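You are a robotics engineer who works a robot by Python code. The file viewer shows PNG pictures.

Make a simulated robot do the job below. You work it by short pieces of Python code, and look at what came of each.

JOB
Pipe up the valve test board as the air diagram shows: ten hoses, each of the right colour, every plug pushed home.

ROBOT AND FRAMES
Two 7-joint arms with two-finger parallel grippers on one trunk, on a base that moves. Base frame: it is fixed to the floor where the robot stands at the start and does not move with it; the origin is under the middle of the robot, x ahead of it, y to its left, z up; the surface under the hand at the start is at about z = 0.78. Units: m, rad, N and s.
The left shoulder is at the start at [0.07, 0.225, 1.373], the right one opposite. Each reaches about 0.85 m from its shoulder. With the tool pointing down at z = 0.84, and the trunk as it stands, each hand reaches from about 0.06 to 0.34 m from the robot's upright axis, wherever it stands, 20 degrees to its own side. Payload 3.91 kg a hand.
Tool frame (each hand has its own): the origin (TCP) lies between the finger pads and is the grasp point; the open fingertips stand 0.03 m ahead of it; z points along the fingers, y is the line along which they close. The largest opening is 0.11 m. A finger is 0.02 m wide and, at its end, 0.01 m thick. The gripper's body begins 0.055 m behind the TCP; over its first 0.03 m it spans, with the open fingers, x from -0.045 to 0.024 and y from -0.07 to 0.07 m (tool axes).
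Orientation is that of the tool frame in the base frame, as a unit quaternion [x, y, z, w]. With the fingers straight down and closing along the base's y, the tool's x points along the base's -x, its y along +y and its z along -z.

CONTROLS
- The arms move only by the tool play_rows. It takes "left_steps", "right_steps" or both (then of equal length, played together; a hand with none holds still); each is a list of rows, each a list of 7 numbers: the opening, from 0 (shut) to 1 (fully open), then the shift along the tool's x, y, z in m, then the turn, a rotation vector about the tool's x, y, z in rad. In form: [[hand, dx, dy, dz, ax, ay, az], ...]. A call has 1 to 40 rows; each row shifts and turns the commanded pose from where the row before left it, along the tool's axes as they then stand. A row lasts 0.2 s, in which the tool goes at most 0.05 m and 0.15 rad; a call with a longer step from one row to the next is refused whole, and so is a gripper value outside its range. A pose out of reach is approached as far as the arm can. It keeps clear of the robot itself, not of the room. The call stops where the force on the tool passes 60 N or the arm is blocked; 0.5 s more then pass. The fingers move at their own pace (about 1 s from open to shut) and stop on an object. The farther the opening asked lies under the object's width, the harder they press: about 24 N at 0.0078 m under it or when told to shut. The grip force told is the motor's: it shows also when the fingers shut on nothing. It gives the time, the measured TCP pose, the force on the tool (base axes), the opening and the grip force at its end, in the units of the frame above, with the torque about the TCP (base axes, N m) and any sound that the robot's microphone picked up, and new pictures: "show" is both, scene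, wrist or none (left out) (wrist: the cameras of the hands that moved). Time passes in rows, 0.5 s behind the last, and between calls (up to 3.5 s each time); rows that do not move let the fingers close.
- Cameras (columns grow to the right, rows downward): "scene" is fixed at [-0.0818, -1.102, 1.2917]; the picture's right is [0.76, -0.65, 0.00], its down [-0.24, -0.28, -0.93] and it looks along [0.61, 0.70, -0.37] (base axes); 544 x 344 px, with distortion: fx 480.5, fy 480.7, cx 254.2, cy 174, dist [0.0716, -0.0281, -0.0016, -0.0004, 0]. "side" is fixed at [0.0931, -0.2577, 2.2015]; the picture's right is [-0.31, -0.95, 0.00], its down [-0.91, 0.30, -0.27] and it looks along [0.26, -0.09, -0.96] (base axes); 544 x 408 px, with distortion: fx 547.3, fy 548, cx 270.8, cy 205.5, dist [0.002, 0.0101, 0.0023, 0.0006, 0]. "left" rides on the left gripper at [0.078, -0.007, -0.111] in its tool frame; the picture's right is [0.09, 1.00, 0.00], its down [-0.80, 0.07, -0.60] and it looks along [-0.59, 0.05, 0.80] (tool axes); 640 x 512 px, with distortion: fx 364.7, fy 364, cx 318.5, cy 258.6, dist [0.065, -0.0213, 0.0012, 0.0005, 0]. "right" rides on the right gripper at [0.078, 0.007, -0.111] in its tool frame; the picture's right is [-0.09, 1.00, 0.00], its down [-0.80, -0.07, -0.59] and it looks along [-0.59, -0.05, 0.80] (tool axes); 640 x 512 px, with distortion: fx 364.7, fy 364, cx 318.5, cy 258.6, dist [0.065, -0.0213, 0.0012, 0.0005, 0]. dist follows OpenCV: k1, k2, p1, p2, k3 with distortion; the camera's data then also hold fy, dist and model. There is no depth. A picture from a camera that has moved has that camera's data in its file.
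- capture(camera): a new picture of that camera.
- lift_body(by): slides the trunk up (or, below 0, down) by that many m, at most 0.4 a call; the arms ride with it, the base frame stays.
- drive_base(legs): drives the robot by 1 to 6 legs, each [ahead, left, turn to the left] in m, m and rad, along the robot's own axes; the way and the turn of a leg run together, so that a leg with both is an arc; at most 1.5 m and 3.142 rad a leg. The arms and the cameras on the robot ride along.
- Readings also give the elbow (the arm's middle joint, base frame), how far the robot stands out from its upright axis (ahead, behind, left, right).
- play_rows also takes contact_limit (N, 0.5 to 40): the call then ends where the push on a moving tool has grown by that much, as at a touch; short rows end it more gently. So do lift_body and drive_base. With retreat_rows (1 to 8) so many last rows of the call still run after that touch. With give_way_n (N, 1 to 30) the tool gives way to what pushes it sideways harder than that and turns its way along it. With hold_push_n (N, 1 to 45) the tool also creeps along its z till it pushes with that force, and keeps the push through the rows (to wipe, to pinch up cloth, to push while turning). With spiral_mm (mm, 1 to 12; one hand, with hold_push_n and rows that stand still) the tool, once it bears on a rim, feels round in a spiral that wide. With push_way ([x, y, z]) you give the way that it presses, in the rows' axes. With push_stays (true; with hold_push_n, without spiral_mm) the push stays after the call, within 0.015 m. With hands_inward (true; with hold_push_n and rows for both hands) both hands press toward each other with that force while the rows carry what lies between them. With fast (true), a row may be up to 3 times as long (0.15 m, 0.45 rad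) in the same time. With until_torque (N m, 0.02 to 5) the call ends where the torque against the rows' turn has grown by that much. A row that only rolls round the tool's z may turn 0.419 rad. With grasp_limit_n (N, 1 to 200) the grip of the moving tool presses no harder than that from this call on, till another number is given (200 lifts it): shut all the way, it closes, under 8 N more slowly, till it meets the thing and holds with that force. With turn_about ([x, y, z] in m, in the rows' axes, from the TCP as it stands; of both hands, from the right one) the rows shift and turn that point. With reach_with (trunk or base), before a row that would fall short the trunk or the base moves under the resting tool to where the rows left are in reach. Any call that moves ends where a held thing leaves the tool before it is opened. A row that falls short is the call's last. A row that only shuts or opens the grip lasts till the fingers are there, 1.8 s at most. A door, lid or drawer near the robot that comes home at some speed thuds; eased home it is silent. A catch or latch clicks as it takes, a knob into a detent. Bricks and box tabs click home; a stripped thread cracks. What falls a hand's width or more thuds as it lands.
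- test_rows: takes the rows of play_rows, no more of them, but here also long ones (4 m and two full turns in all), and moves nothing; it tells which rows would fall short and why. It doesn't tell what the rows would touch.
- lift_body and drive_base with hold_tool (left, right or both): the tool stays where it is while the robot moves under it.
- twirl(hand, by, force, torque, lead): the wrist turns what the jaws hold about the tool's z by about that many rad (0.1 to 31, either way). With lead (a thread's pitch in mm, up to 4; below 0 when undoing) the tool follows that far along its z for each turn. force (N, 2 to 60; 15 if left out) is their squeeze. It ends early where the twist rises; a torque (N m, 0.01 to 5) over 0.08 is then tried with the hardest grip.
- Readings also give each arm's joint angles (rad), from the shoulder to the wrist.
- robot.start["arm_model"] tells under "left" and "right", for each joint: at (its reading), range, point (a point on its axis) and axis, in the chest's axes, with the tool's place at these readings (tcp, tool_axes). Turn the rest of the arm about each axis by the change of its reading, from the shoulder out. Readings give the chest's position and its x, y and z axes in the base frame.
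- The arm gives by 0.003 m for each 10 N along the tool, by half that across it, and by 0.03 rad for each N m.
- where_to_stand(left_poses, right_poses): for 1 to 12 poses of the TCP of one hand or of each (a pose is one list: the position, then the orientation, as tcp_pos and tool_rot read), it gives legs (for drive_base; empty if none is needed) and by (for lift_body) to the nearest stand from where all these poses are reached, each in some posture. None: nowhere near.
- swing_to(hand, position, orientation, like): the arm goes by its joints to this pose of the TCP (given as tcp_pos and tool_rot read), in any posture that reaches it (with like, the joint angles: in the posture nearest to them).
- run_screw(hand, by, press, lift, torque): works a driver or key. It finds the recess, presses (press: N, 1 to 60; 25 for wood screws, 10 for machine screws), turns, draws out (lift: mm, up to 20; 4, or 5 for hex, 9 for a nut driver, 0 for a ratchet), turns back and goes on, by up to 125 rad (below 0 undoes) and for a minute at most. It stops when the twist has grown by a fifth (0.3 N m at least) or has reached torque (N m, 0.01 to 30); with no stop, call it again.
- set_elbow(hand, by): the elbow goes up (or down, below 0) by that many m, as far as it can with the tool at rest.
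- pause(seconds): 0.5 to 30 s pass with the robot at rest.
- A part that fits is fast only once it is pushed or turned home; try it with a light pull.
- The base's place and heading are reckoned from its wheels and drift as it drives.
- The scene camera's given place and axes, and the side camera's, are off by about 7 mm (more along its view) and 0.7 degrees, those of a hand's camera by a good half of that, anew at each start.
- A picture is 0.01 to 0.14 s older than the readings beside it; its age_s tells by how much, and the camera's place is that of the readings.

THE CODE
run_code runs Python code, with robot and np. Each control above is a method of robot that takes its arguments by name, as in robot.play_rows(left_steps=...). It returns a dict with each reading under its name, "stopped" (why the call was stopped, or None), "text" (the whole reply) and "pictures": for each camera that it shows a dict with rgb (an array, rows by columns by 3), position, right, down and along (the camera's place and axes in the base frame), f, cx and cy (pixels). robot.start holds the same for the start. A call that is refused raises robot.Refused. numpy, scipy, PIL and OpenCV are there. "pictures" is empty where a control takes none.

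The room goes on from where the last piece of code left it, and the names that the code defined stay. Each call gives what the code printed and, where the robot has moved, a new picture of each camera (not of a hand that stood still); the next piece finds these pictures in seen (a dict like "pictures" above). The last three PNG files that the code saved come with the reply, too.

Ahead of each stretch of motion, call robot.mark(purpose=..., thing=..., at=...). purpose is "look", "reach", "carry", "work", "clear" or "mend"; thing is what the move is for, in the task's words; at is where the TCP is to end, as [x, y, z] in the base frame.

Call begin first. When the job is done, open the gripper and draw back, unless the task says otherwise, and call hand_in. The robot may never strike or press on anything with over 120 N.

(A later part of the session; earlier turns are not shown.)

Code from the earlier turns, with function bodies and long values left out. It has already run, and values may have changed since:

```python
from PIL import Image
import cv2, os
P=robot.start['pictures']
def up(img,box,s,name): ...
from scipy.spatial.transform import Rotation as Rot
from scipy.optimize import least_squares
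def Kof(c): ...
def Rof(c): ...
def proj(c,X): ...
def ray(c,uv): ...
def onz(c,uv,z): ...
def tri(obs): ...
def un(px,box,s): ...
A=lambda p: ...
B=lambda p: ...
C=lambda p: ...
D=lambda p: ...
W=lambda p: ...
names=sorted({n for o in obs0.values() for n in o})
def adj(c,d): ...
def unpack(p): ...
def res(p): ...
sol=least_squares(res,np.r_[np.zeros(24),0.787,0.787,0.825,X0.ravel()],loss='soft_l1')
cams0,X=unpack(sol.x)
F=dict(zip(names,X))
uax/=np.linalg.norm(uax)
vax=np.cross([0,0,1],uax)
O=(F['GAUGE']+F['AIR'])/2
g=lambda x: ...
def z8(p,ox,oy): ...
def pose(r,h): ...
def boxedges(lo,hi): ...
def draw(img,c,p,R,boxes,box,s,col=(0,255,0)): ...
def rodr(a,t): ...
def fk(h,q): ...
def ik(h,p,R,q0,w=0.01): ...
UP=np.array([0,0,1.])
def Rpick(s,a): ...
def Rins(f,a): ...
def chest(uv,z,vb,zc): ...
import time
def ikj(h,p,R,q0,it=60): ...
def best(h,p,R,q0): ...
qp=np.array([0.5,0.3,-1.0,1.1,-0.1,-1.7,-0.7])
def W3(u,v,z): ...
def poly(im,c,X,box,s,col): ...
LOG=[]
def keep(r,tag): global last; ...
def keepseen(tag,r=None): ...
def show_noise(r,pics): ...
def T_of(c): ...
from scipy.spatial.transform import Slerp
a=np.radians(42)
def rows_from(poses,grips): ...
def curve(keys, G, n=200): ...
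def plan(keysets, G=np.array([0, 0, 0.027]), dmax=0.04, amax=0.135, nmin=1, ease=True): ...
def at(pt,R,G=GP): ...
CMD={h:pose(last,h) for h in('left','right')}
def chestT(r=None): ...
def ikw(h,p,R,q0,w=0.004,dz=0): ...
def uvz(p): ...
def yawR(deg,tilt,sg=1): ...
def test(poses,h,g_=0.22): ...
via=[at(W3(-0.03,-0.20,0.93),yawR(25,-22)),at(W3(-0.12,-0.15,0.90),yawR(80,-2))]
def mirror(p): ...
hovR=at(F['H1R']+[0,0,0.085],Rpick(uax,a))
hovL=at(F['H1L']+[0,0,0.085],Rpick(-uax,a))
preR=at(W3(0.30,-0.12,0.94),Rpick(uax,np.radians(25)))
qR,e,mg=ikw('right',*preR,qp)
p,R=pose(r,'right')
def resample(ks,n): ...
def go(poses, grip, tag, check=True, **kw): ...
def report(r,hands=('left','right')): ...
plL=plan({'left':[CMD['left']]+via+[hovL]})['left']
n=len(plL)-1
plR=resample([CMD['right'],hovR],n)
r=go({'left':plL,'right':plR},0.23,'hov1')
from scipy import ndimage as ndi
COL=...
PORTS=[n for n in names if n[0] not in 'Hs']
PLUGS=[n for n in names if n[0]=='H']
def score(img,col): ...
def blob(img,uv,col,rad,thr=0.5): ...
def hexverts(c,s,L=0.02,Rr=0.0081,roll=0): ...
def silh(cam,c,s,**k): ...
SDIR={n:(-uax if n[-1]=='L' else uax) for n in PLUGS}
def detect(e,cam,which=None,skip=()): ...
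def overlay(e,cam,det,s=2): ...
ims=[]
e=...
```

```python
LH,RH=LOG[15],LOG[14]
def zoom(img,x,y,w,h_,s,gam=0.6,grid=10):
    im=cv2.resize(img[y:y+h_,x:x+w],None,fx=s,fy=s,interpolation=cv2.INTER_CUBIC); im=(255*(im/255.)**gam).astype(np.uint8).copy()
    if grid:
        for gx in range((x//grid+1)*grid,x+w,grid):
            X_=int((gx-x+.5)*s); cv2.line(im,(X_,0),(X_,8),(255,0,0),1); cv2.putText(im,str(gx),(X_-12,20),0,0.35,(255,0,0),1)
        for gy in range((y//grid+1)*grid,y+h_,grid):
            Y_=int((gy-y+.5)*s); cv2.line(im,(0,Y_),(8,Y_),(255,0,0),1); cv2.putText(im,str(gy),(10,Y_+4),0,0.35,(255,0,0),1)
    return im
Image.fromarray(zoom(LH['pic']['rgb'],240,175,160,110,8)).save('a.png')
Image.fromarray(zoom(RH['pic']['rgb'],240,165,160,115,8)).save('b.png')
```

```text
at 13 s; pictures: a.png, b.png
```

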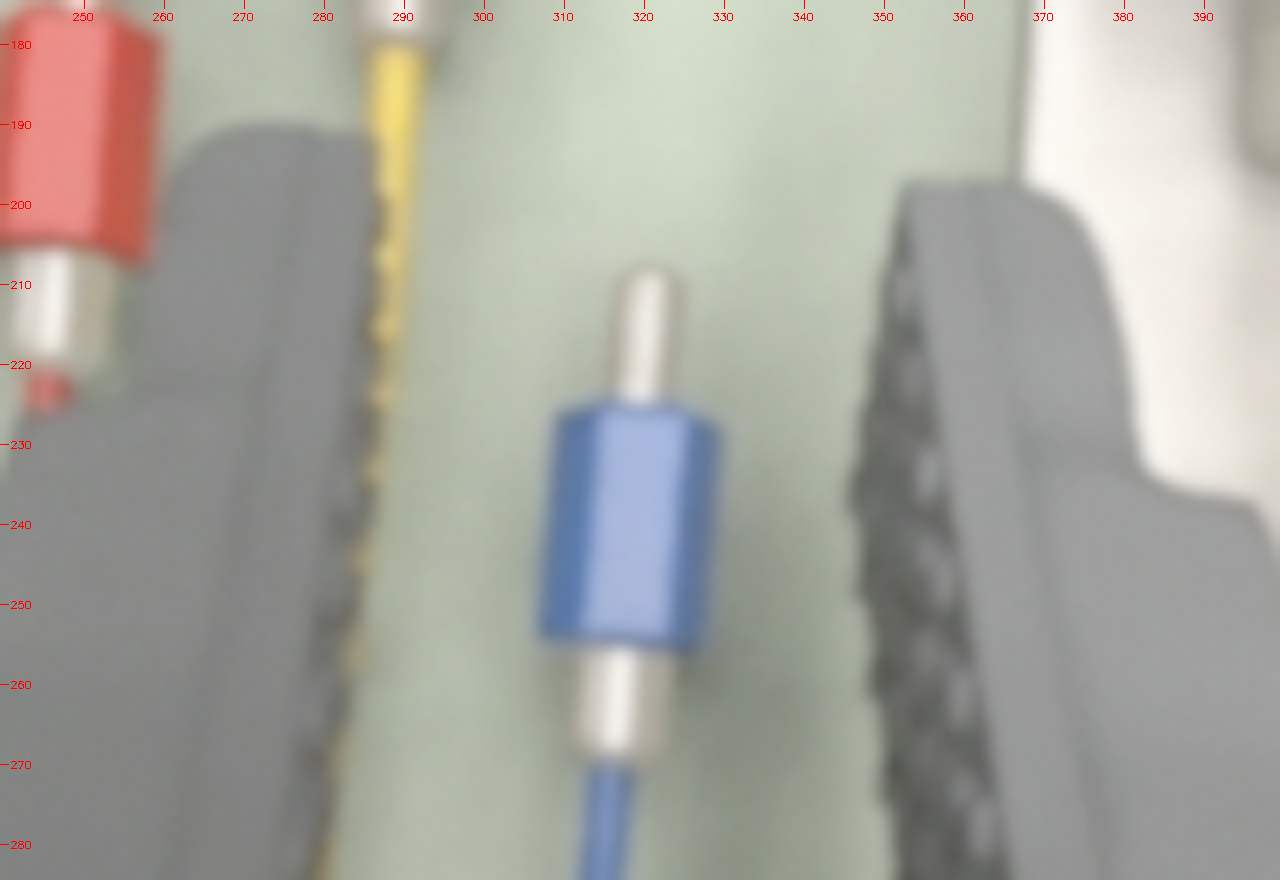

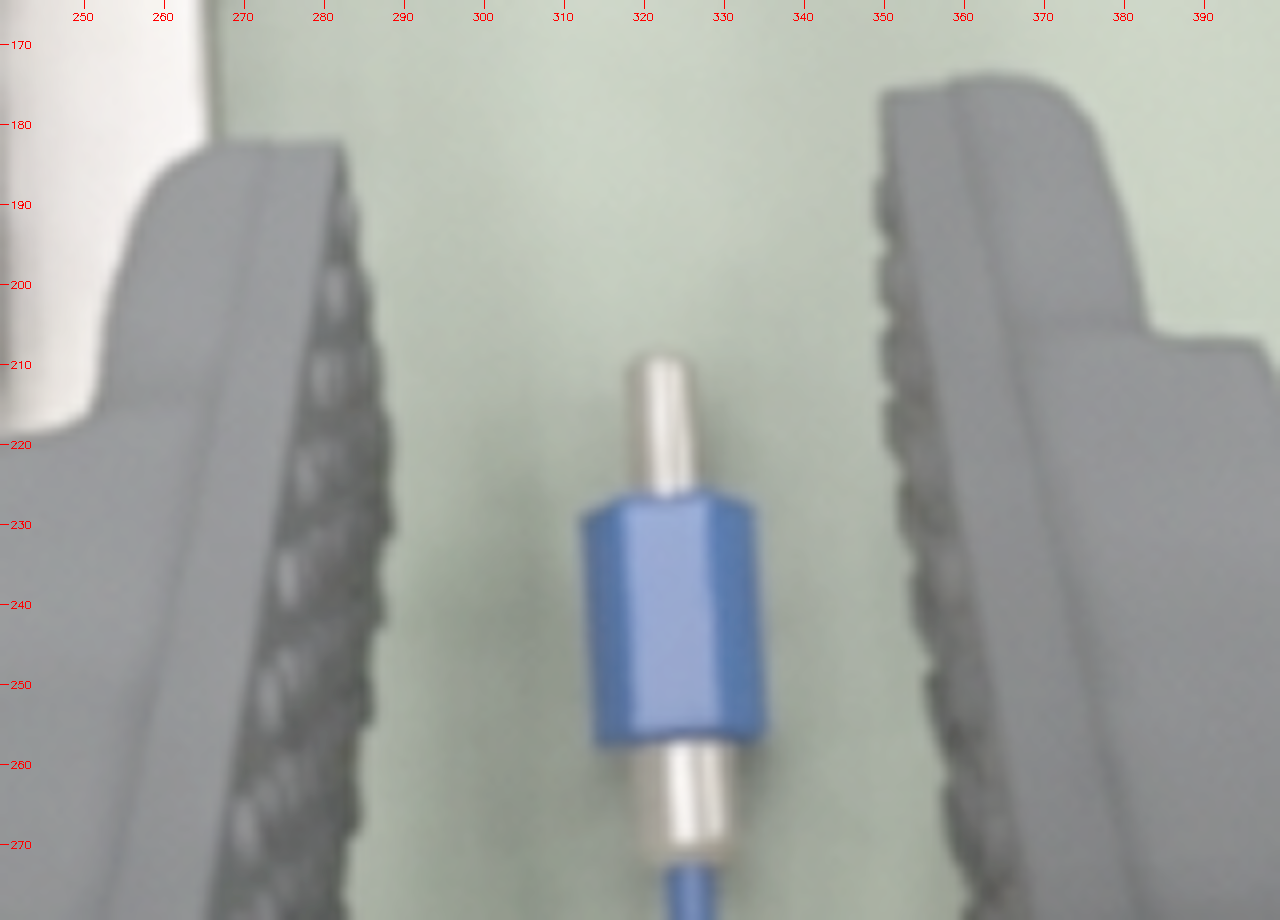

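```python
NOMp={'left':np.array([0.078,-0.007,-0.111]),'right':np.array([0.078,0.007,-0.111])}
def nomR(h):
    return Rot.from_matrix([e['pose'][1].T@Rof(e['pic']) for e in LOG if e['cam']==h]).mean().as_matrix()
NOMR={h:nomR(h) for h in NOMp}
for h in NOMp: print(h,np.mean([e['pose'][1].T@(e['pic']['position']-e['pose'][0]) for e in LOG if e['cam']==h],0))
def fused(e):
    h=e['cam']; p,R=e['pose']; R2=Rof(e['pic'])@NOMR[h].T
    Rm=Rot.from_matrix([R,R2]).mean().as_matrix(); p2=e['pic']['position']-Rm@NOMp[h]
    return (p+p2)/2,Rm
def camfrom(h,p,R,m):
    c={k:P[h][k] for k in('f','fy','cx','cy','dist')}
    Rc=R@Rot.from_rotvec(m[3:]).as_matrix()@NOMR[h]; c['position']=p+R@(NOMp[h]+m[:3]); c['right'],c['down'],c['along']=Rc.T; return c
FING={'left':[(1,-1,.1098,(182.1,183.3)),(-1,-1,.1098,(188.2,223.3)),(1,1,.1098,(452.3,204.9)),(-1,1,.1098,(439.9,241.8)),(1,-1,.0255,(286.8,191.2)),(1,1,.0255,(352.2,197.1))],
      'right':[(1,-1,.110,(179.7,191.1)),(-1,-1,.110,(193.4,229.9)),(1,1,.110,(457.4,166.6)),(-1,1,.110,(451.2,208.9)),(1,-1,.0255,(282.2,182.3)),(1,1,.0255,(349.6,175.9))]}
SCF=[(1,1,(253.3,213.4)),(-1,1,(269.1,210.6)),(1,-1,(313.0,271.0))]
import functools
hexverts.__defaults__=(0.0195,0.007,0)
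LOG[10]['det'].pop('H2R',None)
for n in('C1O','C2I'): LOG[4]['det'].pop(n,None)
for i in(0,1,2,3,6,7,8,10,14,15): LOG[i]['use']=True
for i in(0,1,6):
    for n in('H5R',): LOG[i]['det'].pop(n,None)
PU={'AIR':(0,-1,0),'GAUGE':(0,1,0),'C1O':(1,-1,0),'C1I':(1,-1,1),'C4O':(1,1,0),'C4I':(1,1,1),'C2O':(2,-1,0),'C2I':(2,-1,1),'C3O':(2,1,0),'C3I':(2,1,1),'P':(3,-1,0),'TEST':(3,1,0),
    '1A':(4,-1,0),'1B':(4,-1,1),'4A':(4,1,0),'4B':(4,1,1),'2A':(5,-1,0),'2B':(5,-1,1),'3A':(5,1,0),'3B':(5,1,1)}
PAR=dict(mL=np.zeros(6),mR=np.zeros(6),side=sol.x[0:6].copy(),scene=sol.x[6:12].copy(),odo=np.zeros(3),board=np.array([O[0],O[1],np.arctan2(vax[1],vax[0]),0.831]),us=np.array([.3303,.249,.1743,.0955,.057,.019,.052]),zp=np.array([0.792]),fing=np.array([0.027,0.009,0.0005]))
for n in PLUGS: PAR[n]=F[n][:2].copy()
EXTRA=[]
def feats(pr):
    ox,oy,t_,zb=pr['board']; v_=np.array([np.cos(t_),np.sin(t_),0]); u_=np.array([np.sin(t_),-np.cos(t_),0]); o=np.array([ox,oy,zb])
    Fx={n:o+u_*sg*pr['us'][i]-v_*rw*pr['us'][6] for n,(i,sg,rw) in PU.items()}
    for n in PLUGS: Fx[n]=np.r_[pr[n],pr['zp']]
    return Fx,o,u_,v_
def toolpose(i,pr):
    e=LOG[i]; 
    if 'fz' not in e: e['fz']=fused(e)
    p,R=e['fz']; d=pr.get('d%d'%i,np.zeros(6)); p=p+d[:3]; R=Rot.from_rotvec(d[3:]).as_matrix()@R
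    if e['tag']=='start':
        Q=rodr(UP,pr['odo'][2]); p=Q@p+np.r_[pr['odo'][:2],0]; R=Q@R
    return p,R
def camof(i,pr=None):
    pr=pr or PAR; e=LOG[i]; h=e['cam']
    if h in('side','scene'): return adj(P[h],pr[h])
    return camfrom(h,*toolpose(i,pr),pr['mL' if h=='left' else 'mR'])
def resid(pr,verbose=False):
    Fx,_,_,_=feats(pr); r=[]
    for i,e in enumerate(LOG):
        if not e.get('use'): continue
        c=camof(i,pr); ns=list(e['det'])
        if ns:
            d=proj(c,np.array([Fx[n] for n in ns]))-np.array([e['det'][n] for n in ns]); sg=np.array([0.2 if n in PU else 0.5 for n in ns])
            r.append((d/sg[:,None]).ravel())
            if verbose: print(i,e['tag'],e['cam'],len(ns),'rms',np.sqrt((d**2).mean()).round(2),'max',ns[np.abs(d).max(1).argmax()],np.abs(d).max().round(2),(pr.get('d%d'%i,np.zeros(1))*1000).round(1))
        if 'd%d'%i in pr: r.append(pr['d%d'%i]/np.r_[[0.0006]*3,[0.0018]*3])
    zt,w,dy=pr['fing']
    for h,k in(('left','mL'),('right','mR')):
        c=camfrom(h,np.zeros(3),np.eye(3),pr[k]); d=proj(c,np.array([[sx*w,sy*(o/2+dy),zt] for sx,sy,o,_ in FING[h]]))-np.array([f[3] for f in FING[h]])
        r.append(d.ravel()/0.5); r.append(pr[k]/np.r_[[0.003]*3,[0.005]*3])
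        if verbose: print(h,'fingers',d.round(1).ravel())
    p,R=toolpose(6,pr); d=proj(adj(P['scene'],pr['scene']),np.array([p+R@[sx*w,sy*(0.055+dy),zt] for sx,sy,_ in SCF]))-np.array([f[2] for f in SCF]); r.append(d.ravel()/0.6)
    if verbose: print('scene fingers',d.round(1).ravel())
    for k in('side','scene'): r.append(pr[k]/np.r_[[0.006]*3,[0.009]*3])
    r.append(pr['odo']/[0.005,0.005,0.01]); r.append((pr['fing']-[0.028,0.009,0.0005])/[0.003,0.002,0.001])
    for f in EXTRA: r.append(np.atleast_1d(f(pr)))
    return np.concatenate(r)
def solveBA(verbose=True):
    global F,O,uax,vax,COV,KEYS
    for i,e in enumerate(LOG):
        if e.get('use') and e['cam'] in('left','right'): PAR.setdefault('d%d'%i,np.zeros(6))
    ks=list(PAR); sz=np.cumsum([0]+[len(PAR[k]) for k in ks])
    un_=lambda x:{k:x[sz[j]:sz[j+1]] for j,k in enumerate(ks)}
    x0=np.concatenate([PAR[k] for k in ks])
    s=least_squares(lambda x:np.r_[resid(un_(x)),(x-x0)/0.05],x0,loss='soft_l1',f_scale=1.5,x_scale=0.001,max_nfev=15)
    PAR.update(un_(s.x)); Fx,O,uax,vax=feats(PAR); F.update(Fx)
    COV=un_(np.sqrt(np.diag(np.linalg.inv(s.jac.T@s.jac))))
    if verbose:
        resid(PAR,True)
        for k in('mL','mR','side','scene','odo','board','us','zp','fing'): print(k,PAR[k],'+-',COV[k])
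t0=time.time(); solveBA(); print(time.time()-t0)
for n in PLUGS: print(n,uvz(F[n]),COV[n])
```

```text
left [ 0.0794 -0.0064 -0.1113]
right [ 0.0794  0.0072 -0.1114]
0 start scene 25 rms 0.2 max H1R 0.58 [0.]
1 start right 15 rms 0.19 max H3L 0.63 [-0.1 -0.3 -1.2 -1.1  1.5 -0.8]
2 start left 7 rms 0.13 max H2L 0.3 [ 0.1  0.4  0.   0.7 -0.5  0.9]
3 start side 31 rms 0.1 max H10L 0.36 [0.]
6 drive right 4 rms 0.18 max H7R 0.44 [ 0.4 -0.6 -0.3  0.6 -1.  -0.2]
7 drive left 7 rms 0.26 max H6R 0.79 [ 0.4  0.  -0.5  0.2 -0.5 -0.3]
8 drive side 37 rms 0.1 max H10L 0.33 [0.]
10 swing right 5 rms 0.18 max H7R 0.38 [0.1 0.1 1.1 0.2 1.  0.7]
14 hov1 right 4 rms 0.21 max H7R 0.39 [-1.   0.2  0.1  0.3  0.6 -0.2]
15 hov1 left 10 rms 0.12 max H3L 0.32 [-0.1  0.   0.8  0.3  0.8  0.3]
left fingers [-0.1 -0.2 -0.  -0.2  0.2 -0.3 -0.5 -0.1 -0.1  0.7  0.4  0. ]
right fingers [-0.  -0.4  0.  -0.  -0.1 -0.1 -0.2 -0.   0.1  0.   0.1  0.6]
scene fingers [-0.7  0.5  0.2 -0.2 -0.  -0.8]
mL [ 0.0007  0.0006  0.0026  0.0006 -0.0065  0.0004] +- [0.0004 0.0003 0.0008 0.0017 0.002  0.0014]
mR [-0.007  -0.0014  0.0016 -0.0068  0.0036  0.0018] +- [0.0004 0.0003 0.0009 0.0017 0.0023 0.0014]
side [ 0.0013  0.0053  0.0049  0.0004 -0.0024  0.0018] +- [0.0045 0.0037 0.0025 0.0023 0.0032 0.0014]
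scene [-0.0057  0.0123 -0.0023 -0.0038 -0.0029 -0.0055] +- [0.0016 0.0013 0.0014 0.0011 0.0018 0.0011]
odo [ 0.0016  0.0055 -0.0039] +- [0.0011 0.0012 0.0019]
board [ 0.6478 -0.446  -0.2639  0.827 ] +- [0.0006 0.0004 0.0011 0.0011]
us [0.3324 0.2502 0.1751 0.0961 0.057  0.019  0.052 ] +- [0.0006 0.0005 0.0003 0.0003 0.0002 0.0001 0.0002]
zp [0.788] +- [0.0012]
fing [0.0289 0.0094 0.001 ] +- [0.0008 0.0001 0.0001]
4.18555212020874
H10L [-0.2245 -0.3673  0.788 ] [0.0007 0.0008]
H10R [ 0.2568 -0.3675  0.788 ] [0.0007 0.0007]
H1L [-0.1958 -0.1287  0.788 ] [0.0007 0.0007]
H1R [ 0.2849 -0.1339  0.788 ] [0.0005 0.0005]
H2L [-0.2559 -0.1516  0.788 ] [0.0007 0.0008]
H2R [ 0.2253 -0.1522  0.788 ] [0.0007 0.0006]
H3L [-0.2257 -0.1784  0.788 ] [0.0006 0.0007]
H3R [ 0.2551 -0.1787  0.788 ] [0.0006 0.0006]
H4L [-0.3606 -0.2029  0.788 ] [0.001 0.001]
H4R [ 0.1203 -0.2043  0.788 ] [0.0006 0.0005]
H5L [-0.2784 -0.2666  0.788 ] [0.0011 0.0012]
H5R [ 0.1969 -0.2192  0.788 ] [0.0014 0.0014]
H6L [-0.2091 -0.2406  0.788 ] [0.0006 0.0007]
H6R [ 0.2683 -0.2458  0.788 ] [0.0005 0.0005]
H7L [-0.1323 -0.288   0.788 ] [0.0006 0.0006]
H7R [ 0.3491 -0.2879  0.788 ] [0.0006 0.0006]
H8L [-0.2595 -0.3145  0.788 ] [0.0007 0.0008]
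H8R [ 0.2218 -0.319   0.788 ] [0.0005 0.0006]
H9L [-0.344  -0.3386  0.788 ] [0.0009 0.001 ]
H9R [ 0.1373 -0.3387  0.788 ] [0.0006 0.0006]
at 13 s; pictures: none, as the robot has not moved
```

```python
def Gof(a,s0=0.0066,h0=0.005):
    return np.array([-0.0097,0,PAR['fing'][0]])+s0*np.array([np.cos(a),0,np.sin(a)])+h0*np.array([np.sin(a),0,-np.cos(a)])
GP=Gof(a); print(GP)
def plugdir(i,n,rng_=((0.0115,0.020,0.003),(-0.0185,-0.0115,0.004))):
    # direction of a lying plug from its steel stem and ferrule (silhouette against the green table)
    e=LOG[i]; c=camof(i); img=e['pic']['rgb'].astype(np.float32); s=SDIR[n]; w=np.cross(UP,s); out=[]
    gsc=(img[...,1]-(img[...,0]+img[...,2])/2)/(img.sum(2)/3+5)
    lat=np.linspace(-0.007,0.007,57)
    for lo,hi,rad in rng_:
        pr=[]
        for t in np.linspace(lo,hi,6):
            U=proj(c,F[n]+t*s+np.outer(lat,w)); pr.append(ndi.map_coordinates(gsc,[U[:,1],U[:,0]],order=1))
        pr=np.mean(pr,0); wgt=np.clip((np.mean(np.r_[pr[:4],pr[-4:]])-pr)/(np.mean(np.r_[pr[:4],pr[-4:]])-pr.min())-0.35,0,1)
        out.append(((lo+hi)/2,(wgt*lat).sum()/wgt.sum()))
    ang=np.arctan2(out[0][1]-out[1][1],out[0][0]-out[1][0])
    return s*np.cos(ang)+w*np.sin(ang),np.degrees(ang),out
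for i,n in((15,'H1L'),(14,'H1R'),(15,'H2L'),(15,'H8L'),(14,'H7R')): print(n,plugdir(i,n))
robot.mark(purpose='reach',thing='blue hose, both plugs',at=[float(x) for x in at(F['H1L'],Rpick(-uax,a),GP)[0]])
r=keep(robot.lift_body(by=-0.04),'lift')
for h in CMD: CMD[h]=(CMD[h][0]+[0,0,-0.04],CMD[h][1])
report(r)
```

```text
[-0.0014  0.      0.0296]
H1L (array([ 0.2617,  0.9651, -0.    ]), np.float64(-0.3701806914152326), [(0.01575, np.float64(-0.00015526531407243445)), (-0.015, np.float64(4.3409261045147864e-05))])
H1R (array([-0.2655, -0.9641,  0.    ]), np.float64(-0.5951920268844705), [(0.01575, np.float64(-0.00028826038298588046)), (-0.015, np.float64(3.118396963767228e-05))])
H2L (array([ 0.2719,  0.9623, -0.    ]), np.float64(-0.9763223213907909), [(0.01575, np.float64(-0.0001974992171960301)), (-0.015, np.float64(0.0003265327049720872))])
H8L (array([ 0.2979,  0.9546, -0.    ]), np.float64(-2.5321335824156326), [(0.01575, np.float64(0.0005909712337955023)), (-0.015, np.float64(0.001950824260326794))])
H7R (array([-0.2344, -0.9721,  0.    ]), np.float64(1.246246065491414), [(0.01575, np.float64(-0.001172435214927464)), (-0.015, np.float64(-0.001841386951059297))])
t 14.0 stopped None chest z 1.3321 {}
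  left err mm [-0.3  2.  -0.2] rot [ 0.001  0.001 -0.001] F [-0.3, 0.9, 0.4] open 0.0257 grip 0.0 q [ 0.71  0.07 -0.79  0.81 -0.58 -1.75 -0.46]
  right err mm [-1.3 -0.   1.2] rot [-0.     0.002 -0.002] F [0.9, 0.4, 1.1] open 0.0255 grip 0.1 q [ 0.6   0.29 -0.83  1.05 -0.03 -1.72 -1.02]
at 14 s; pictures: scene, right, left, side
```

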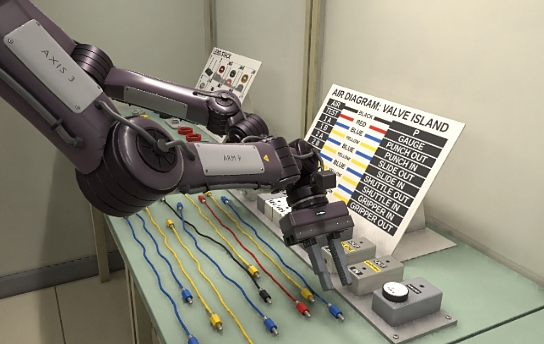

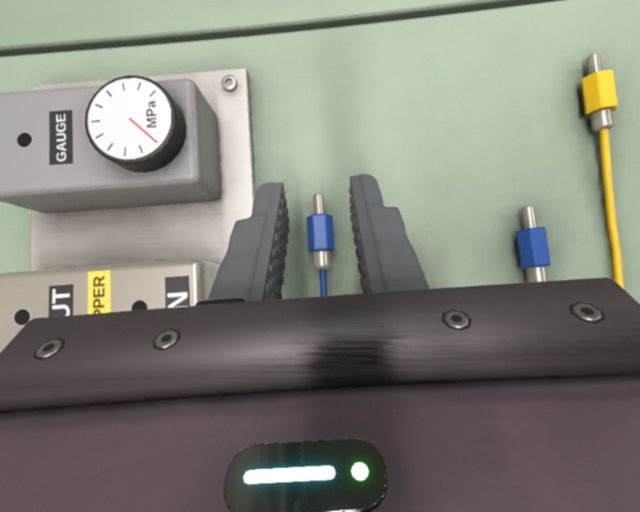

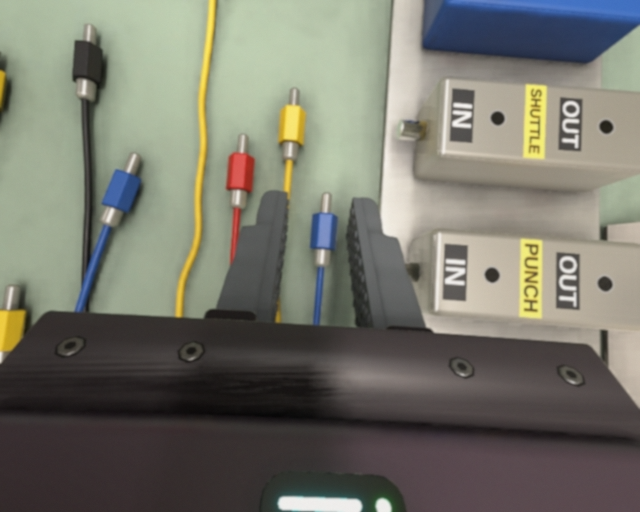

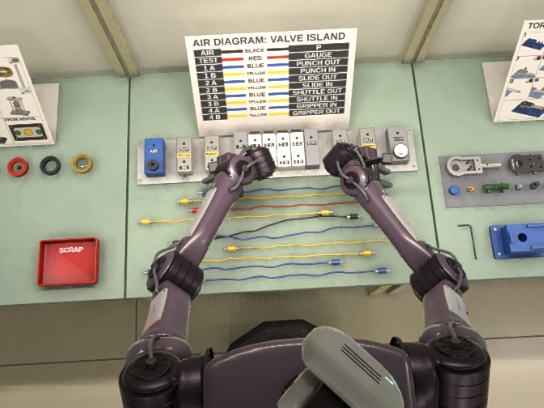

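```python
def idx(tag,h): return [i for i,e in enumerate(LOG) if e['tag']==tag and e['cam']==h][-1]
def keepseen(tag):
    for k,c in seen.items():
        LOG.append(dict(tag=tag,cam=k,pic=c,pose=pose(last,k) if k in('left','right') else None,r={a_:b_ for a_,b_ in last.items() if a_!='pictures'}))
GONE=set()
def addpics(tag,hands=('left','right'),skip=()):
    for h in hands:
        i=idx(tag,h); e=LOG[i]; c=camof(i); e['det']=detect(e,c,skip=set(skip)|GONE); e['use']=True
        print(i,h,{n:tuple(np.round(uv-proj(c,F[n])[0],1).tolist()) for n,uv in e['det'].items()})
keepseen('lift'); addpics('lift'); solveBA(False)
for k in('mL','mR','board','zp','fing'): print(k,PAR[k],'+-',COV[k])
for h in CMD:
    p,R=toolpose(idx('lift',h),PAR); print(h,(p-CMD[h][0])*1000,Rot.from_matrix(R@CMD[h][1].T).as_rotvec()); CMD[h]=(p,R)
print(uvz(F['H1L']),uvz(F['H1R']))
```

```text
22 left {'C1I': (-0.5, 1.7), 'C1O': (-1.1, 1.8), 'C2I': (-0.5, 0.8), 'C2O': (-1.2, 1.0), 'H1L': (0.4, 0.7), 'H2L': (1.0, 0.7), 'H3L': (1.2, 1.0), 'H6L': (1.7, 1.1)}
21 right {'GAUGE': (1.1, -0.9), 'H1R': (-0.2, -1.2), 'H6R': (-1.6, -0.7), 'H7R': (-1.3, -1.2)}
mL [ 0.0008  0.0006  0.0026  0.0007 -0.0063  0.0003] +- [0.0004 0.0003 0.0007 0.0015 0.0017 0.0013]
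mR [-0.007  -0.0013  0.0016 -0.0063  0.004   0.0022] +- [0.0004 0.0003 0.0007 0.0017 0.0022 0.0013]
board [ 0.648  -0.4462 -0.264   0.8265] +- [0.0005 0.0003 0.0009 0.0009]
zp [0.7876] +- [0.001]
fing [0.029  0.0095 0.001 ] +- [0.0007 0.0001 0.0001]
left [-1.2826  1.9892  0.7889] [0.0003 0.0006 0.0001]
right [-1.2694  0.0035  1.8653] [-0.0004  0.0015 -0.0015]
[-0.196  -0.1288  0.7876] [ 0.2851 -0.134   0.7876]
at 14 s; pictures: none, as the robot has not moved
```

```python
def line(p0R0,p1R1,fr):
    (p0,R0),(p1,R1)=p0R0,p1R1; sl=Slerp([0,1],Rot.from_matrix([R0,R1]))
    return [(p0+(p1-p0)*f,sl(min(f,1)).as_matrix()) for f in fr]
def down(ps,steps):
    p,R=ps[-1]; return ps+[(p-[0,0,d],R) for d in np.cumsum(steps)]
GR={'left':at(F['H1L'],Rpick(-uax,a),GP),'right':at(F['H1R'],Rpick(uax,a),GP)}
ps={h:down(line(CMD[h],(GR[h][0]+[0,0,0.005],GR[h][1]),np.linspace(0,1,9)),[0.002,0.0015,0.001,0.001,0.001,0.001]) for h in GR}
r=go(ps,0.195,'down1',contact_limit=3.0); print(r['text'])
for h in GR: print(h,(pose(r,h)[0]-GR[h][0])*1000)
```

```text
t 17.4 stopped stopped in row 14 (left hand): the force on the tool changed by as much as was asked; the commanded pose now lies on the row's line, as far along as the tool got chest z 1.3341 {}
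  left err mm [ 1.  -1.1  2. ] rot [0.002 0.002 0.005] F [0.5, -0.5, -0.9] open 0.0215 grip 0.1 q [ 0.8  -0.04 -0.94  0.46 -0.44 -1.52 -0.52]
  right err mm [1.  0.  0.3] rot [0.001 0.003 0.003] F [0.3, -0.5, -1.1] open 0.0218 grip 0.2 q [ 0.64  0.19 -0.89  0.8  -0.01 -1.57 -0.98]
t: 17.4
left_tcp_pos: [0.5709, -0.2426, 0.81]
left_tool_rot: [0.74, 0.569, 0.284, -0.22]
left_wrist_force: [0.5, -0.5, -0.9]
left_ft_torque: [-0.02, 0.02, -0.03]
left_opening: 0.0215
left_grip_force: 0.1
left_joint angles: [0.803, -0.037, -0.935, 0.464, -0.435, -1.518, -0.52]
left_elbow: [0.3107, -0.157, 1.1333]
right_tcp_pos: [0.4501, -0.6683, 0.8083]
right_tool_rot: [-0.569, 0.74, -0.217, -0.285]
right_wrist_force: [0.3, -0.5, -1.1]
right_ft_torque: [0.04, 0.01, 0.01]
right_opening: 0.0218
right_grip_force: 0.2
right_joint angles: [0.637, 0.194, -0.887, 0.796, -0.012, -1.569, -0.977]
right_elbow: [0.1575, -0.5956, 1.1012]
left joints allow a turn about the tool's z of: [2.618, -3.142]
right joints allow a turn about the tool's z of: [5.061, -2.967]
trunk travel left (down, up): [-0.828, 0.112]
robot x, y, heading: [-0.0202, -0.2686, -0.269]
stands out: [0.624, 0.265, 0.289, 0.348]
chest position: [-0.0176, -0.2726, 1.3341]
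chest axes: [[0.9654, -0.2607, -0.0047], [0.2607, 0.9654, 0.0005], [0.0044, -0.0017, 1.0]]
stopped in row 14 (left hand): the force on the tool changed by as much as was asked; the commanded pose now lies on the row's line, as far along as the tool got
left [ 1.0073 -1.084  -0.5306]
right [ 1.0125  0.0454 -2.2306]
at 17 s; pictures: scene, right, left, side
```

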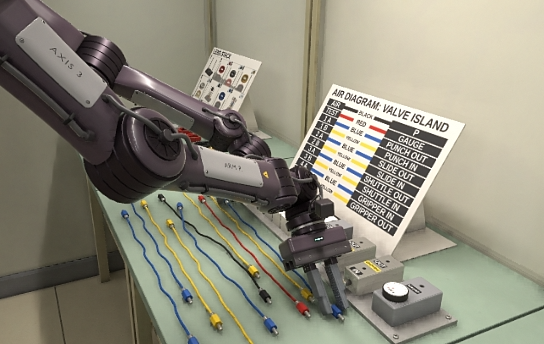

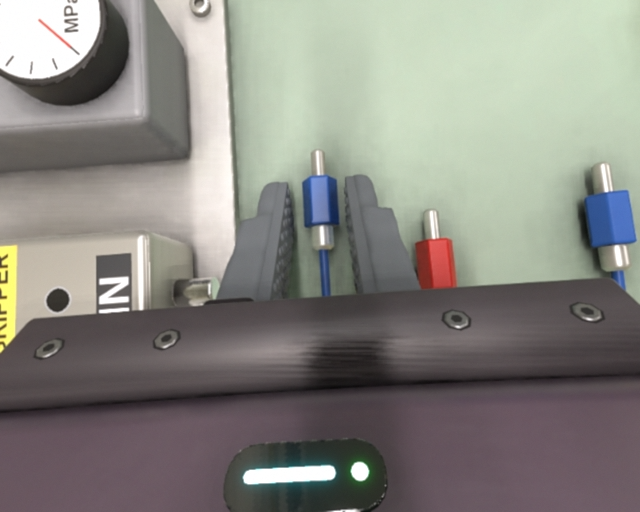

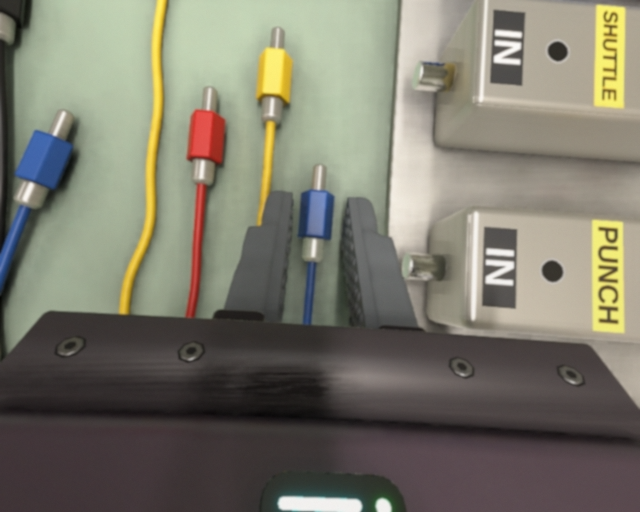

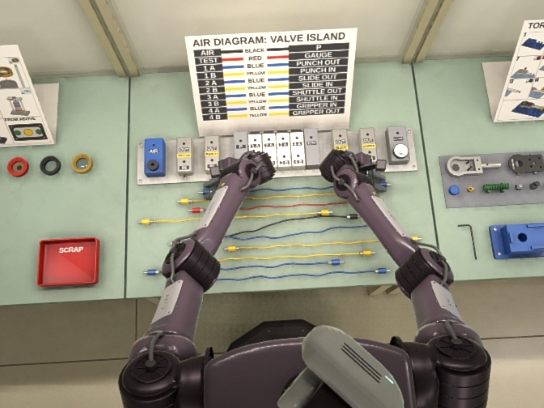

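```python
addpics('down1',skip=('H3R',)); solveBA(False)
for k in('mL','mR','board','zp','fing'): print(k,PAR[k],'+-',COV[k])
GP=Gof(a)
for h,n in(('left','H1L'),('right','H1R')):
    i=idx('down1',h); p,R=toolpose(i,PAR); print(h,'plug in tool',R.T@(F[n]-p),'want',GP,'corner z',(p+R@[-0.0097,0,PAR['fing'][0]])[2],PAR['d%d'%i],LOG[i]['fz'][0]-LOG[i]['pose'][0])
Image.fromarray(np.hstack([zoom(seen['left']['rgb'],262,150,106,130,6),zoom(seen['right']['rgb'],265,140,106,130,6)])).save('a.png')
Image.fromarray(zoom(seen['scene']['rgb'],290,265,70,70,12)).save('b.png')
```

```text
26 left {'C1I': (2.2, -0.6), 'C2I': (2.3, 0.1), 'H1L': (1.7, -0.4), 'H2L': (1.7, -1.2), 'H3L': (2.0, -0.3), 'H6L': (0.7, 0.1)}
25 right {'C4I': (1.4, -0.1), 'H1R': (-0.1, -0.7), 'H6R': (-1.3, -0.1)}
mL [ 0.0008  0.0005  0.0027  0.0003 -0.0066  0.0003] +- [0.0003 0.0003 0.0006 0.0015 0.0016 0.0012]
mR [-0.007  -0.0013  0.0016 -0.0065  0.0037  0.0023] +- [0.0004 0.0003 0.0006 0.0016 0.0021 0.0013]
board [ 0.6481 -0.4463 -0.2643  0.8264] +- [0.0004 0.0003 0.0009 0.0008]
zp [0.7875] +- [0.0009]
fing [0.029  0.0095 0.001 ] +- [0.0006 0.0001 0.0001]
left plug in tool [-0.0006 -0.0009  0.0297] want [-0.0014  0.      0.0297] corner z 0.7818912048972196 [-0.0004  0.0001 -0.0002 -0.0003  0.0002 -0.0001] [0.0004 0.     0.0002]
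right plug in tool [-0.0005  0.0009  0.0289] want [-0.0014  0.      0.0297] corner z 0.7812424576972458 [ 0.0001  0.0001  0.0004  0.0005  0.     -0.0006] [-0.0001 -0.0003  0.0006]
at 17 s; pictures: a.png, b.png
```

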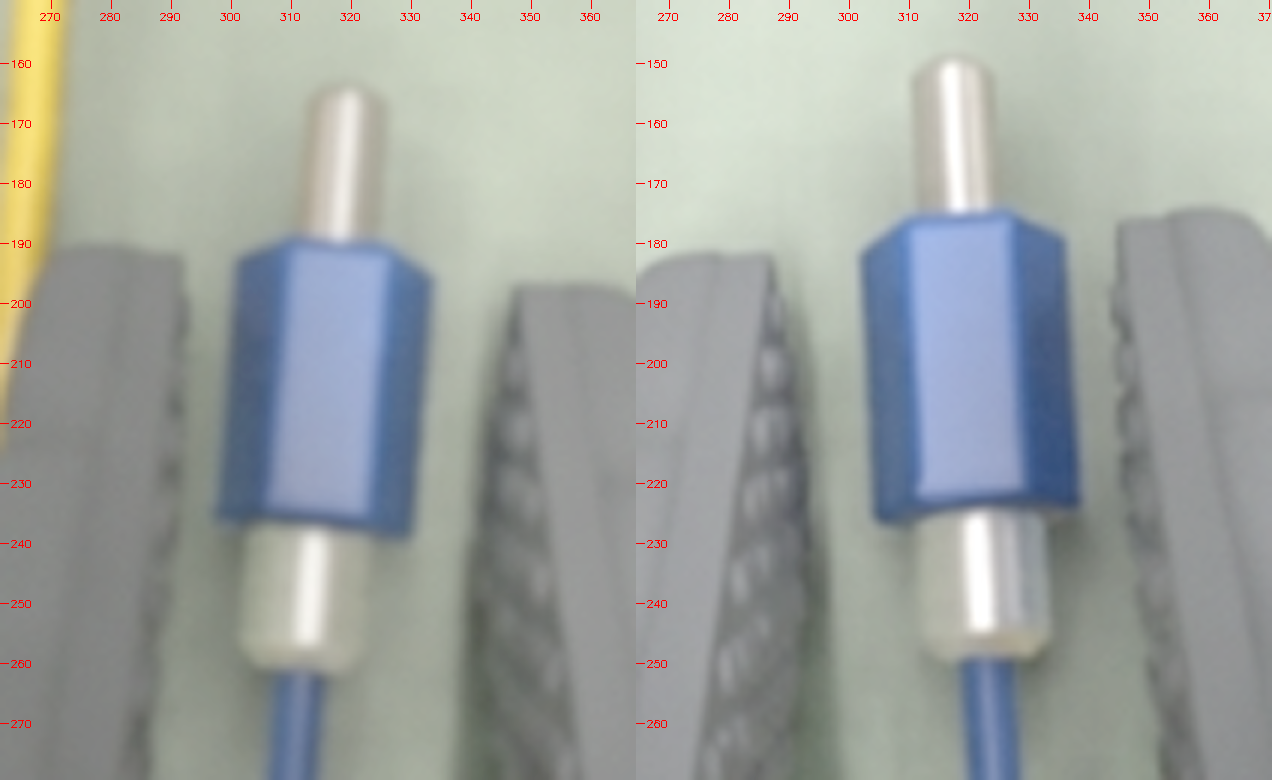

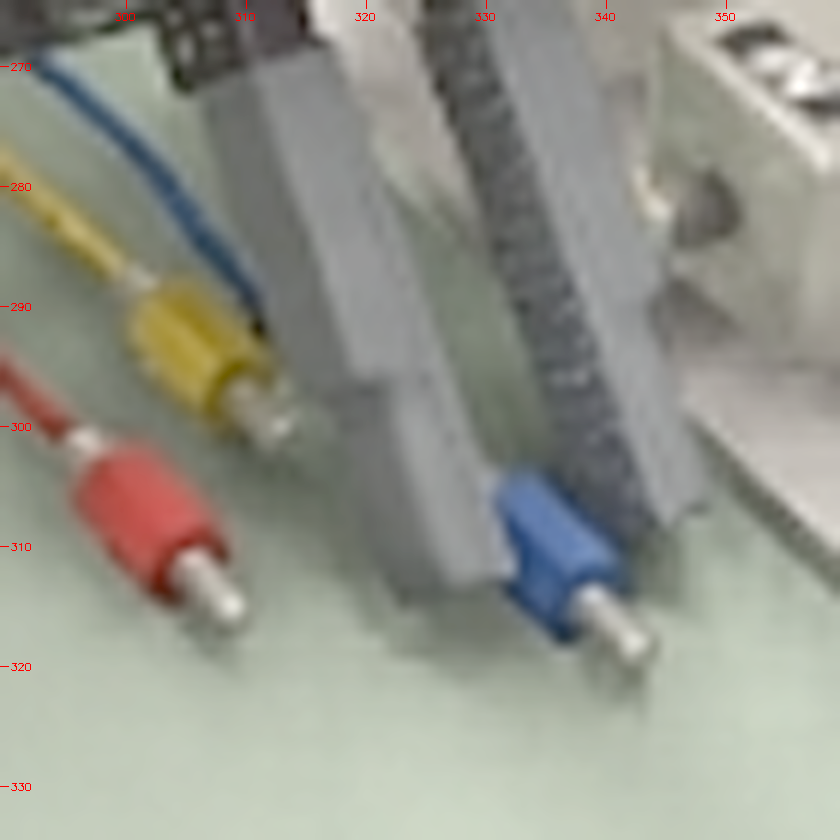

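```python
GR={}
for h,n,sg in(('left','H1L',-1),('right','H1R',1)):
    CMD[h]=toolpose(idx('down1',h),PAR); GR[h]=at(F[n]-[0,0,0.0003],Rpick(sg*uax,a),GP); print((GR[h][0]-CMD[h][0])*1000)
robot.mark(purpose='reach',thing='blue hose, both plugs',at=[float(x) for x in GR['left'][0]])
r=go({h:line(CMD[h],GR[h],[0,1,1,1,1]) for h in GR},0.0,'grip1')
GONE|={'H1L','H1R'}
Image.fromarray(np.hstack([zoom(r['pictures']['left']['rgb'],262,150,106,130,6),zoom(r['pictures']['right']['rgb'],265,140,106,130,6)])).save('a.png')
```

```text
[-0.8064  0.9515  0.3241]
[-0.9157  0.1205  0.9465]
t 19.1 stopped None chest z 1.3342 {}
  left err mm [-1.8  0.2 -0.7] rot [ 0.001 -0.005 -0.005] F [-0.1, -0.8, -0.4] open 0.0136 grip 23.9 q [ 0.78 -0.01 -0.94  0.52 -0.45 -1.53 -0.5 ]
  right err mm [-1.1  0.5 -0.7] rot [ 0.004 -0.008  0.003] F [0.0, 0.4, 0.8] open 0.0137 grip 24.1 q [ 0.62  0.21 -0.88  0.83 -0.01 -1.57 -0.97]
at 19 s; pictures: scene, right, left, side, a.png
```

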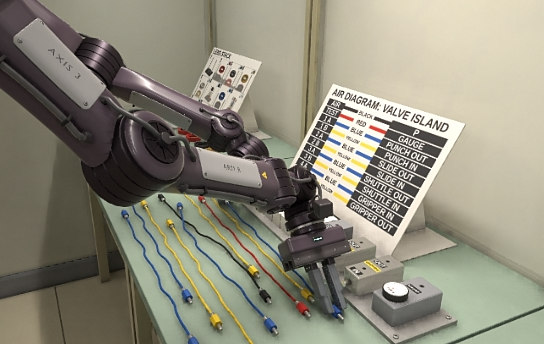

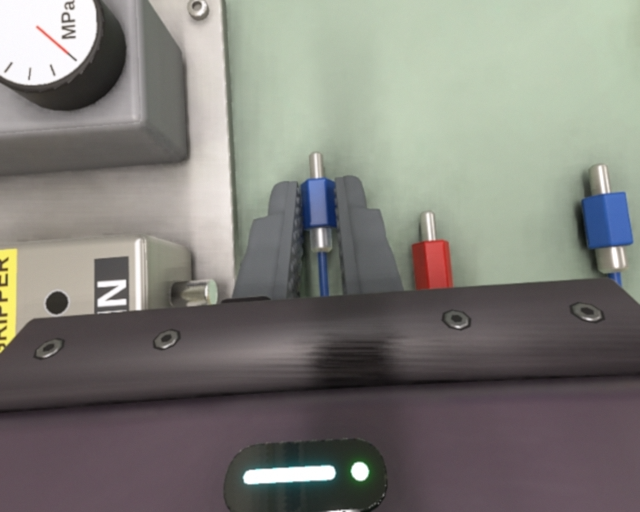

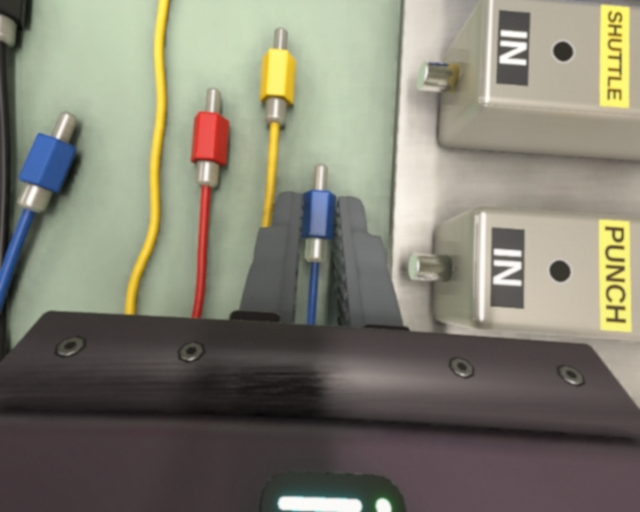

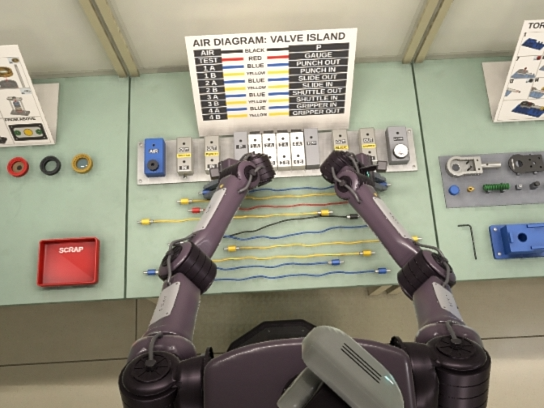

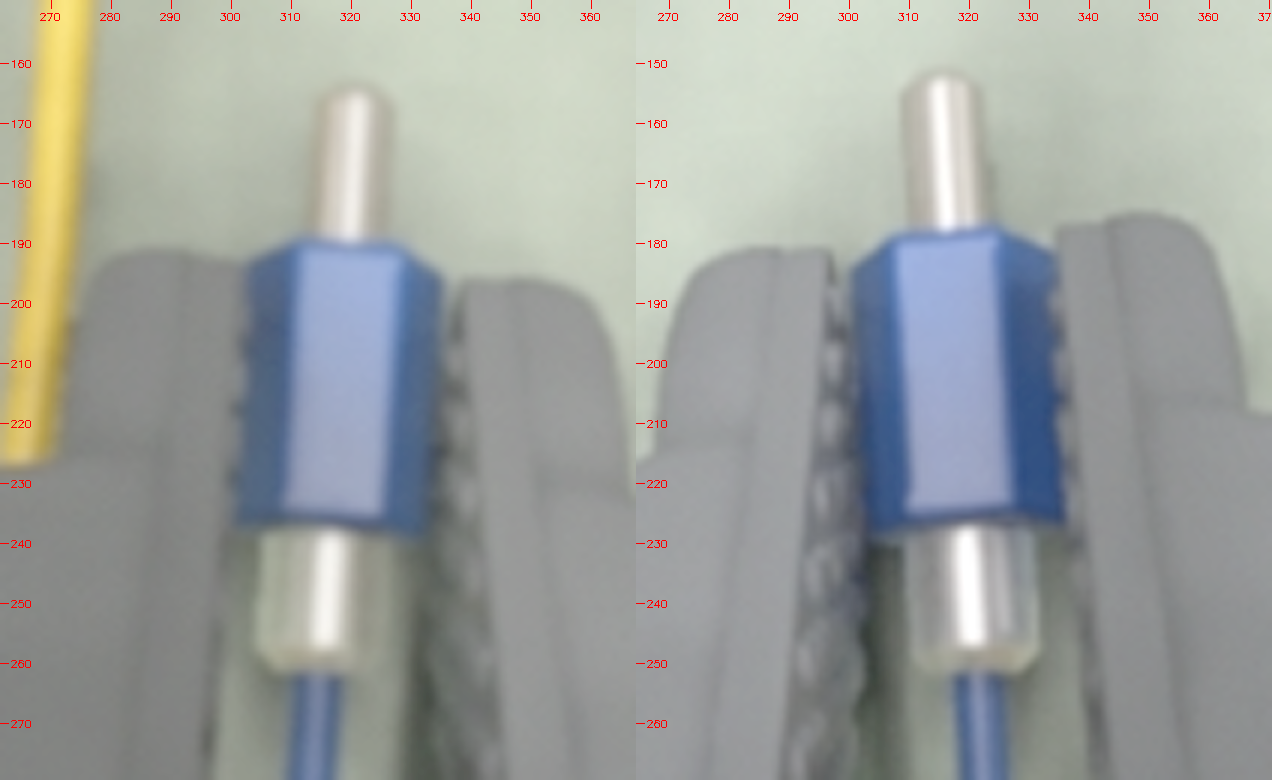

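```python
def fdir(h,psi): 
    sg=1 if h=='left' else -1; p_=np.radians(psi); return vax*np.cos(p_)+sg*uax*np.sin(p_)
def mid(A_,B_,f,dz=0,G=None):
    G=GP if G is None else G
    R=Slerp([0,1],Rot.from_matrix([A_[1],B_[1]]))(f).as_matrix(); pt=(A_[0]+A_[1]@G)*(1-f)+(B_[0]+B_[1]@G)*f+[0,0,dz]
    return at(pt,R,G)
def shift(A_,d): return (A_[0]+np.array(d),A_[1])
E={'left':at(W3(-0.02,-0.08,0.89),Rins(fdir('left',25),a),GP),'right':at(W3(0.20,-0.08,0.89),Rins(fdir('right',20),a),GP)}
K={}
for h,sg in(('left',1),('right',-1)):
    K[h]=[CMD[h],shift(CMD[h],UP*0.03+sg*0.004*uax),mid(CMD[h],E[h],0.4,0.05),E[h]]
pl=plan(K,GP,dmax=0.035); n=len(pl['left'])-1; print(n)
for h in pl:
    q=np.array(last[h+'_joint angles']); o=[]
    for p,R in pl[h]:
        q,e,mg=ikw(h,p,R,q); o.append(np.r_[q[4:],uvz(p-0.19*R[:,2])].round(2))
    print(np.array(o).T)
robot.mark(purpose='carry',thing='blue hose',at=[float(x) for x in E['left'][0]])
r=go(pl,0.0,'carry1')
```

```text
15
[[-0.14 -0.42 -0.6  -0.11 -0.    0.02 -0.16 -0.62 -0.75 -0.83 -0.88 -0.87 -0.68 -0.47 -0.3  -0.22]
 [-1.54 -1.63 -1.68 -1.72 -1.71 -1.68 -1.64 -1.57 -1.47 -1.35 -1.17 -0.76 -0.78 -0.74 -0.7  -0.68]
 [-0.78 -0.57 -0.4  -0.78 -0.82 -0.78 -0.6  -0.15  0.05  0.25  0.49  1.11  1.    0.95  0.92  0.9 ]
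 [-0.05 -0.05 -0.05 -0.06 -0.07 -0.07 -0.08 -0.09 -0.09 -0.1  -0.1  -0.1  -0.1  -0.1  -0.09 -0.09]
 [-0.13 -0.13 -0.13 -0.13 -0.13 -0.14 -0.14 -0.15 -0.16 -0.17 -0.18 -0.19 -0.2  -0.22 -0.22 -0.23]
 [ 0.95  0.97  1.01  1.04  1.06  1.08  1.09  1.09  1.09  1.09  1.09  1.08  1.07  1.06  1.04  1.04]]
[[-0.64 -0.74 -0.62 -0.39 -0.12 -0.18 -0.51 -0.64 -0.74 -0.82 -0.9  -0.8  -0.68 -0.55 -0.43 -0.37]
 [-1.49 -1.58 -1.66 -1.68 -1.67 -1.64 -1.6  -1.53 -1.45 -1.35 -1.2  -0.51 -0.54 -0.54 -0.51 -0.48]
 [-0.4  -0.36 -0.48 -0.65 -0.85 -0.78 -0.48 -0.33 -0.19 -0.04  0.16  1.14  1.07  0.98  0.94  0.93]
 [ 0.14  0.14  0.14  0.16  0.17  0.19  0.2   0.21  0.22  0.24  0.24  0.25  0.26  0.26  0.26  0.26]
 [-0.13 -0.13 -0.13 -0.14 -0.14 -0.14 -0.15 -0.15 -0.16 -0.17 -0.19 -0.2  -0.21 -0.22 -0.23 -0.23]
 [ 0.95  0.97  1.01  1.04  1.06  1.08  1.09  1.09  1.09  1.09  1.09  1.08  1.07  1.06  1.04  1.04]]
t 23.8 stopped None chest z 1.3331 {}
  left err mm [-2.  -0.3 -0.5] rot [ 0.005  0.    -0.003] F [-0.1, 0.5, 0.0] open 0.0136 grip 24.1 q [ 0.09 -0.06 -0.27  1.52 -0.14 -0.79 -0.04]
  right err mm [-0.5 -0.4  0.2] rot [-0.    -0.004  0.005] F [0.2, 0.0, 0.1] open 0.0137 grip 23.5 q [ 0.07 -0.13  0.29  1.58 -0.54 -0.84 -0.14]
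at 24 s; pictures: scene, right, left, side
```

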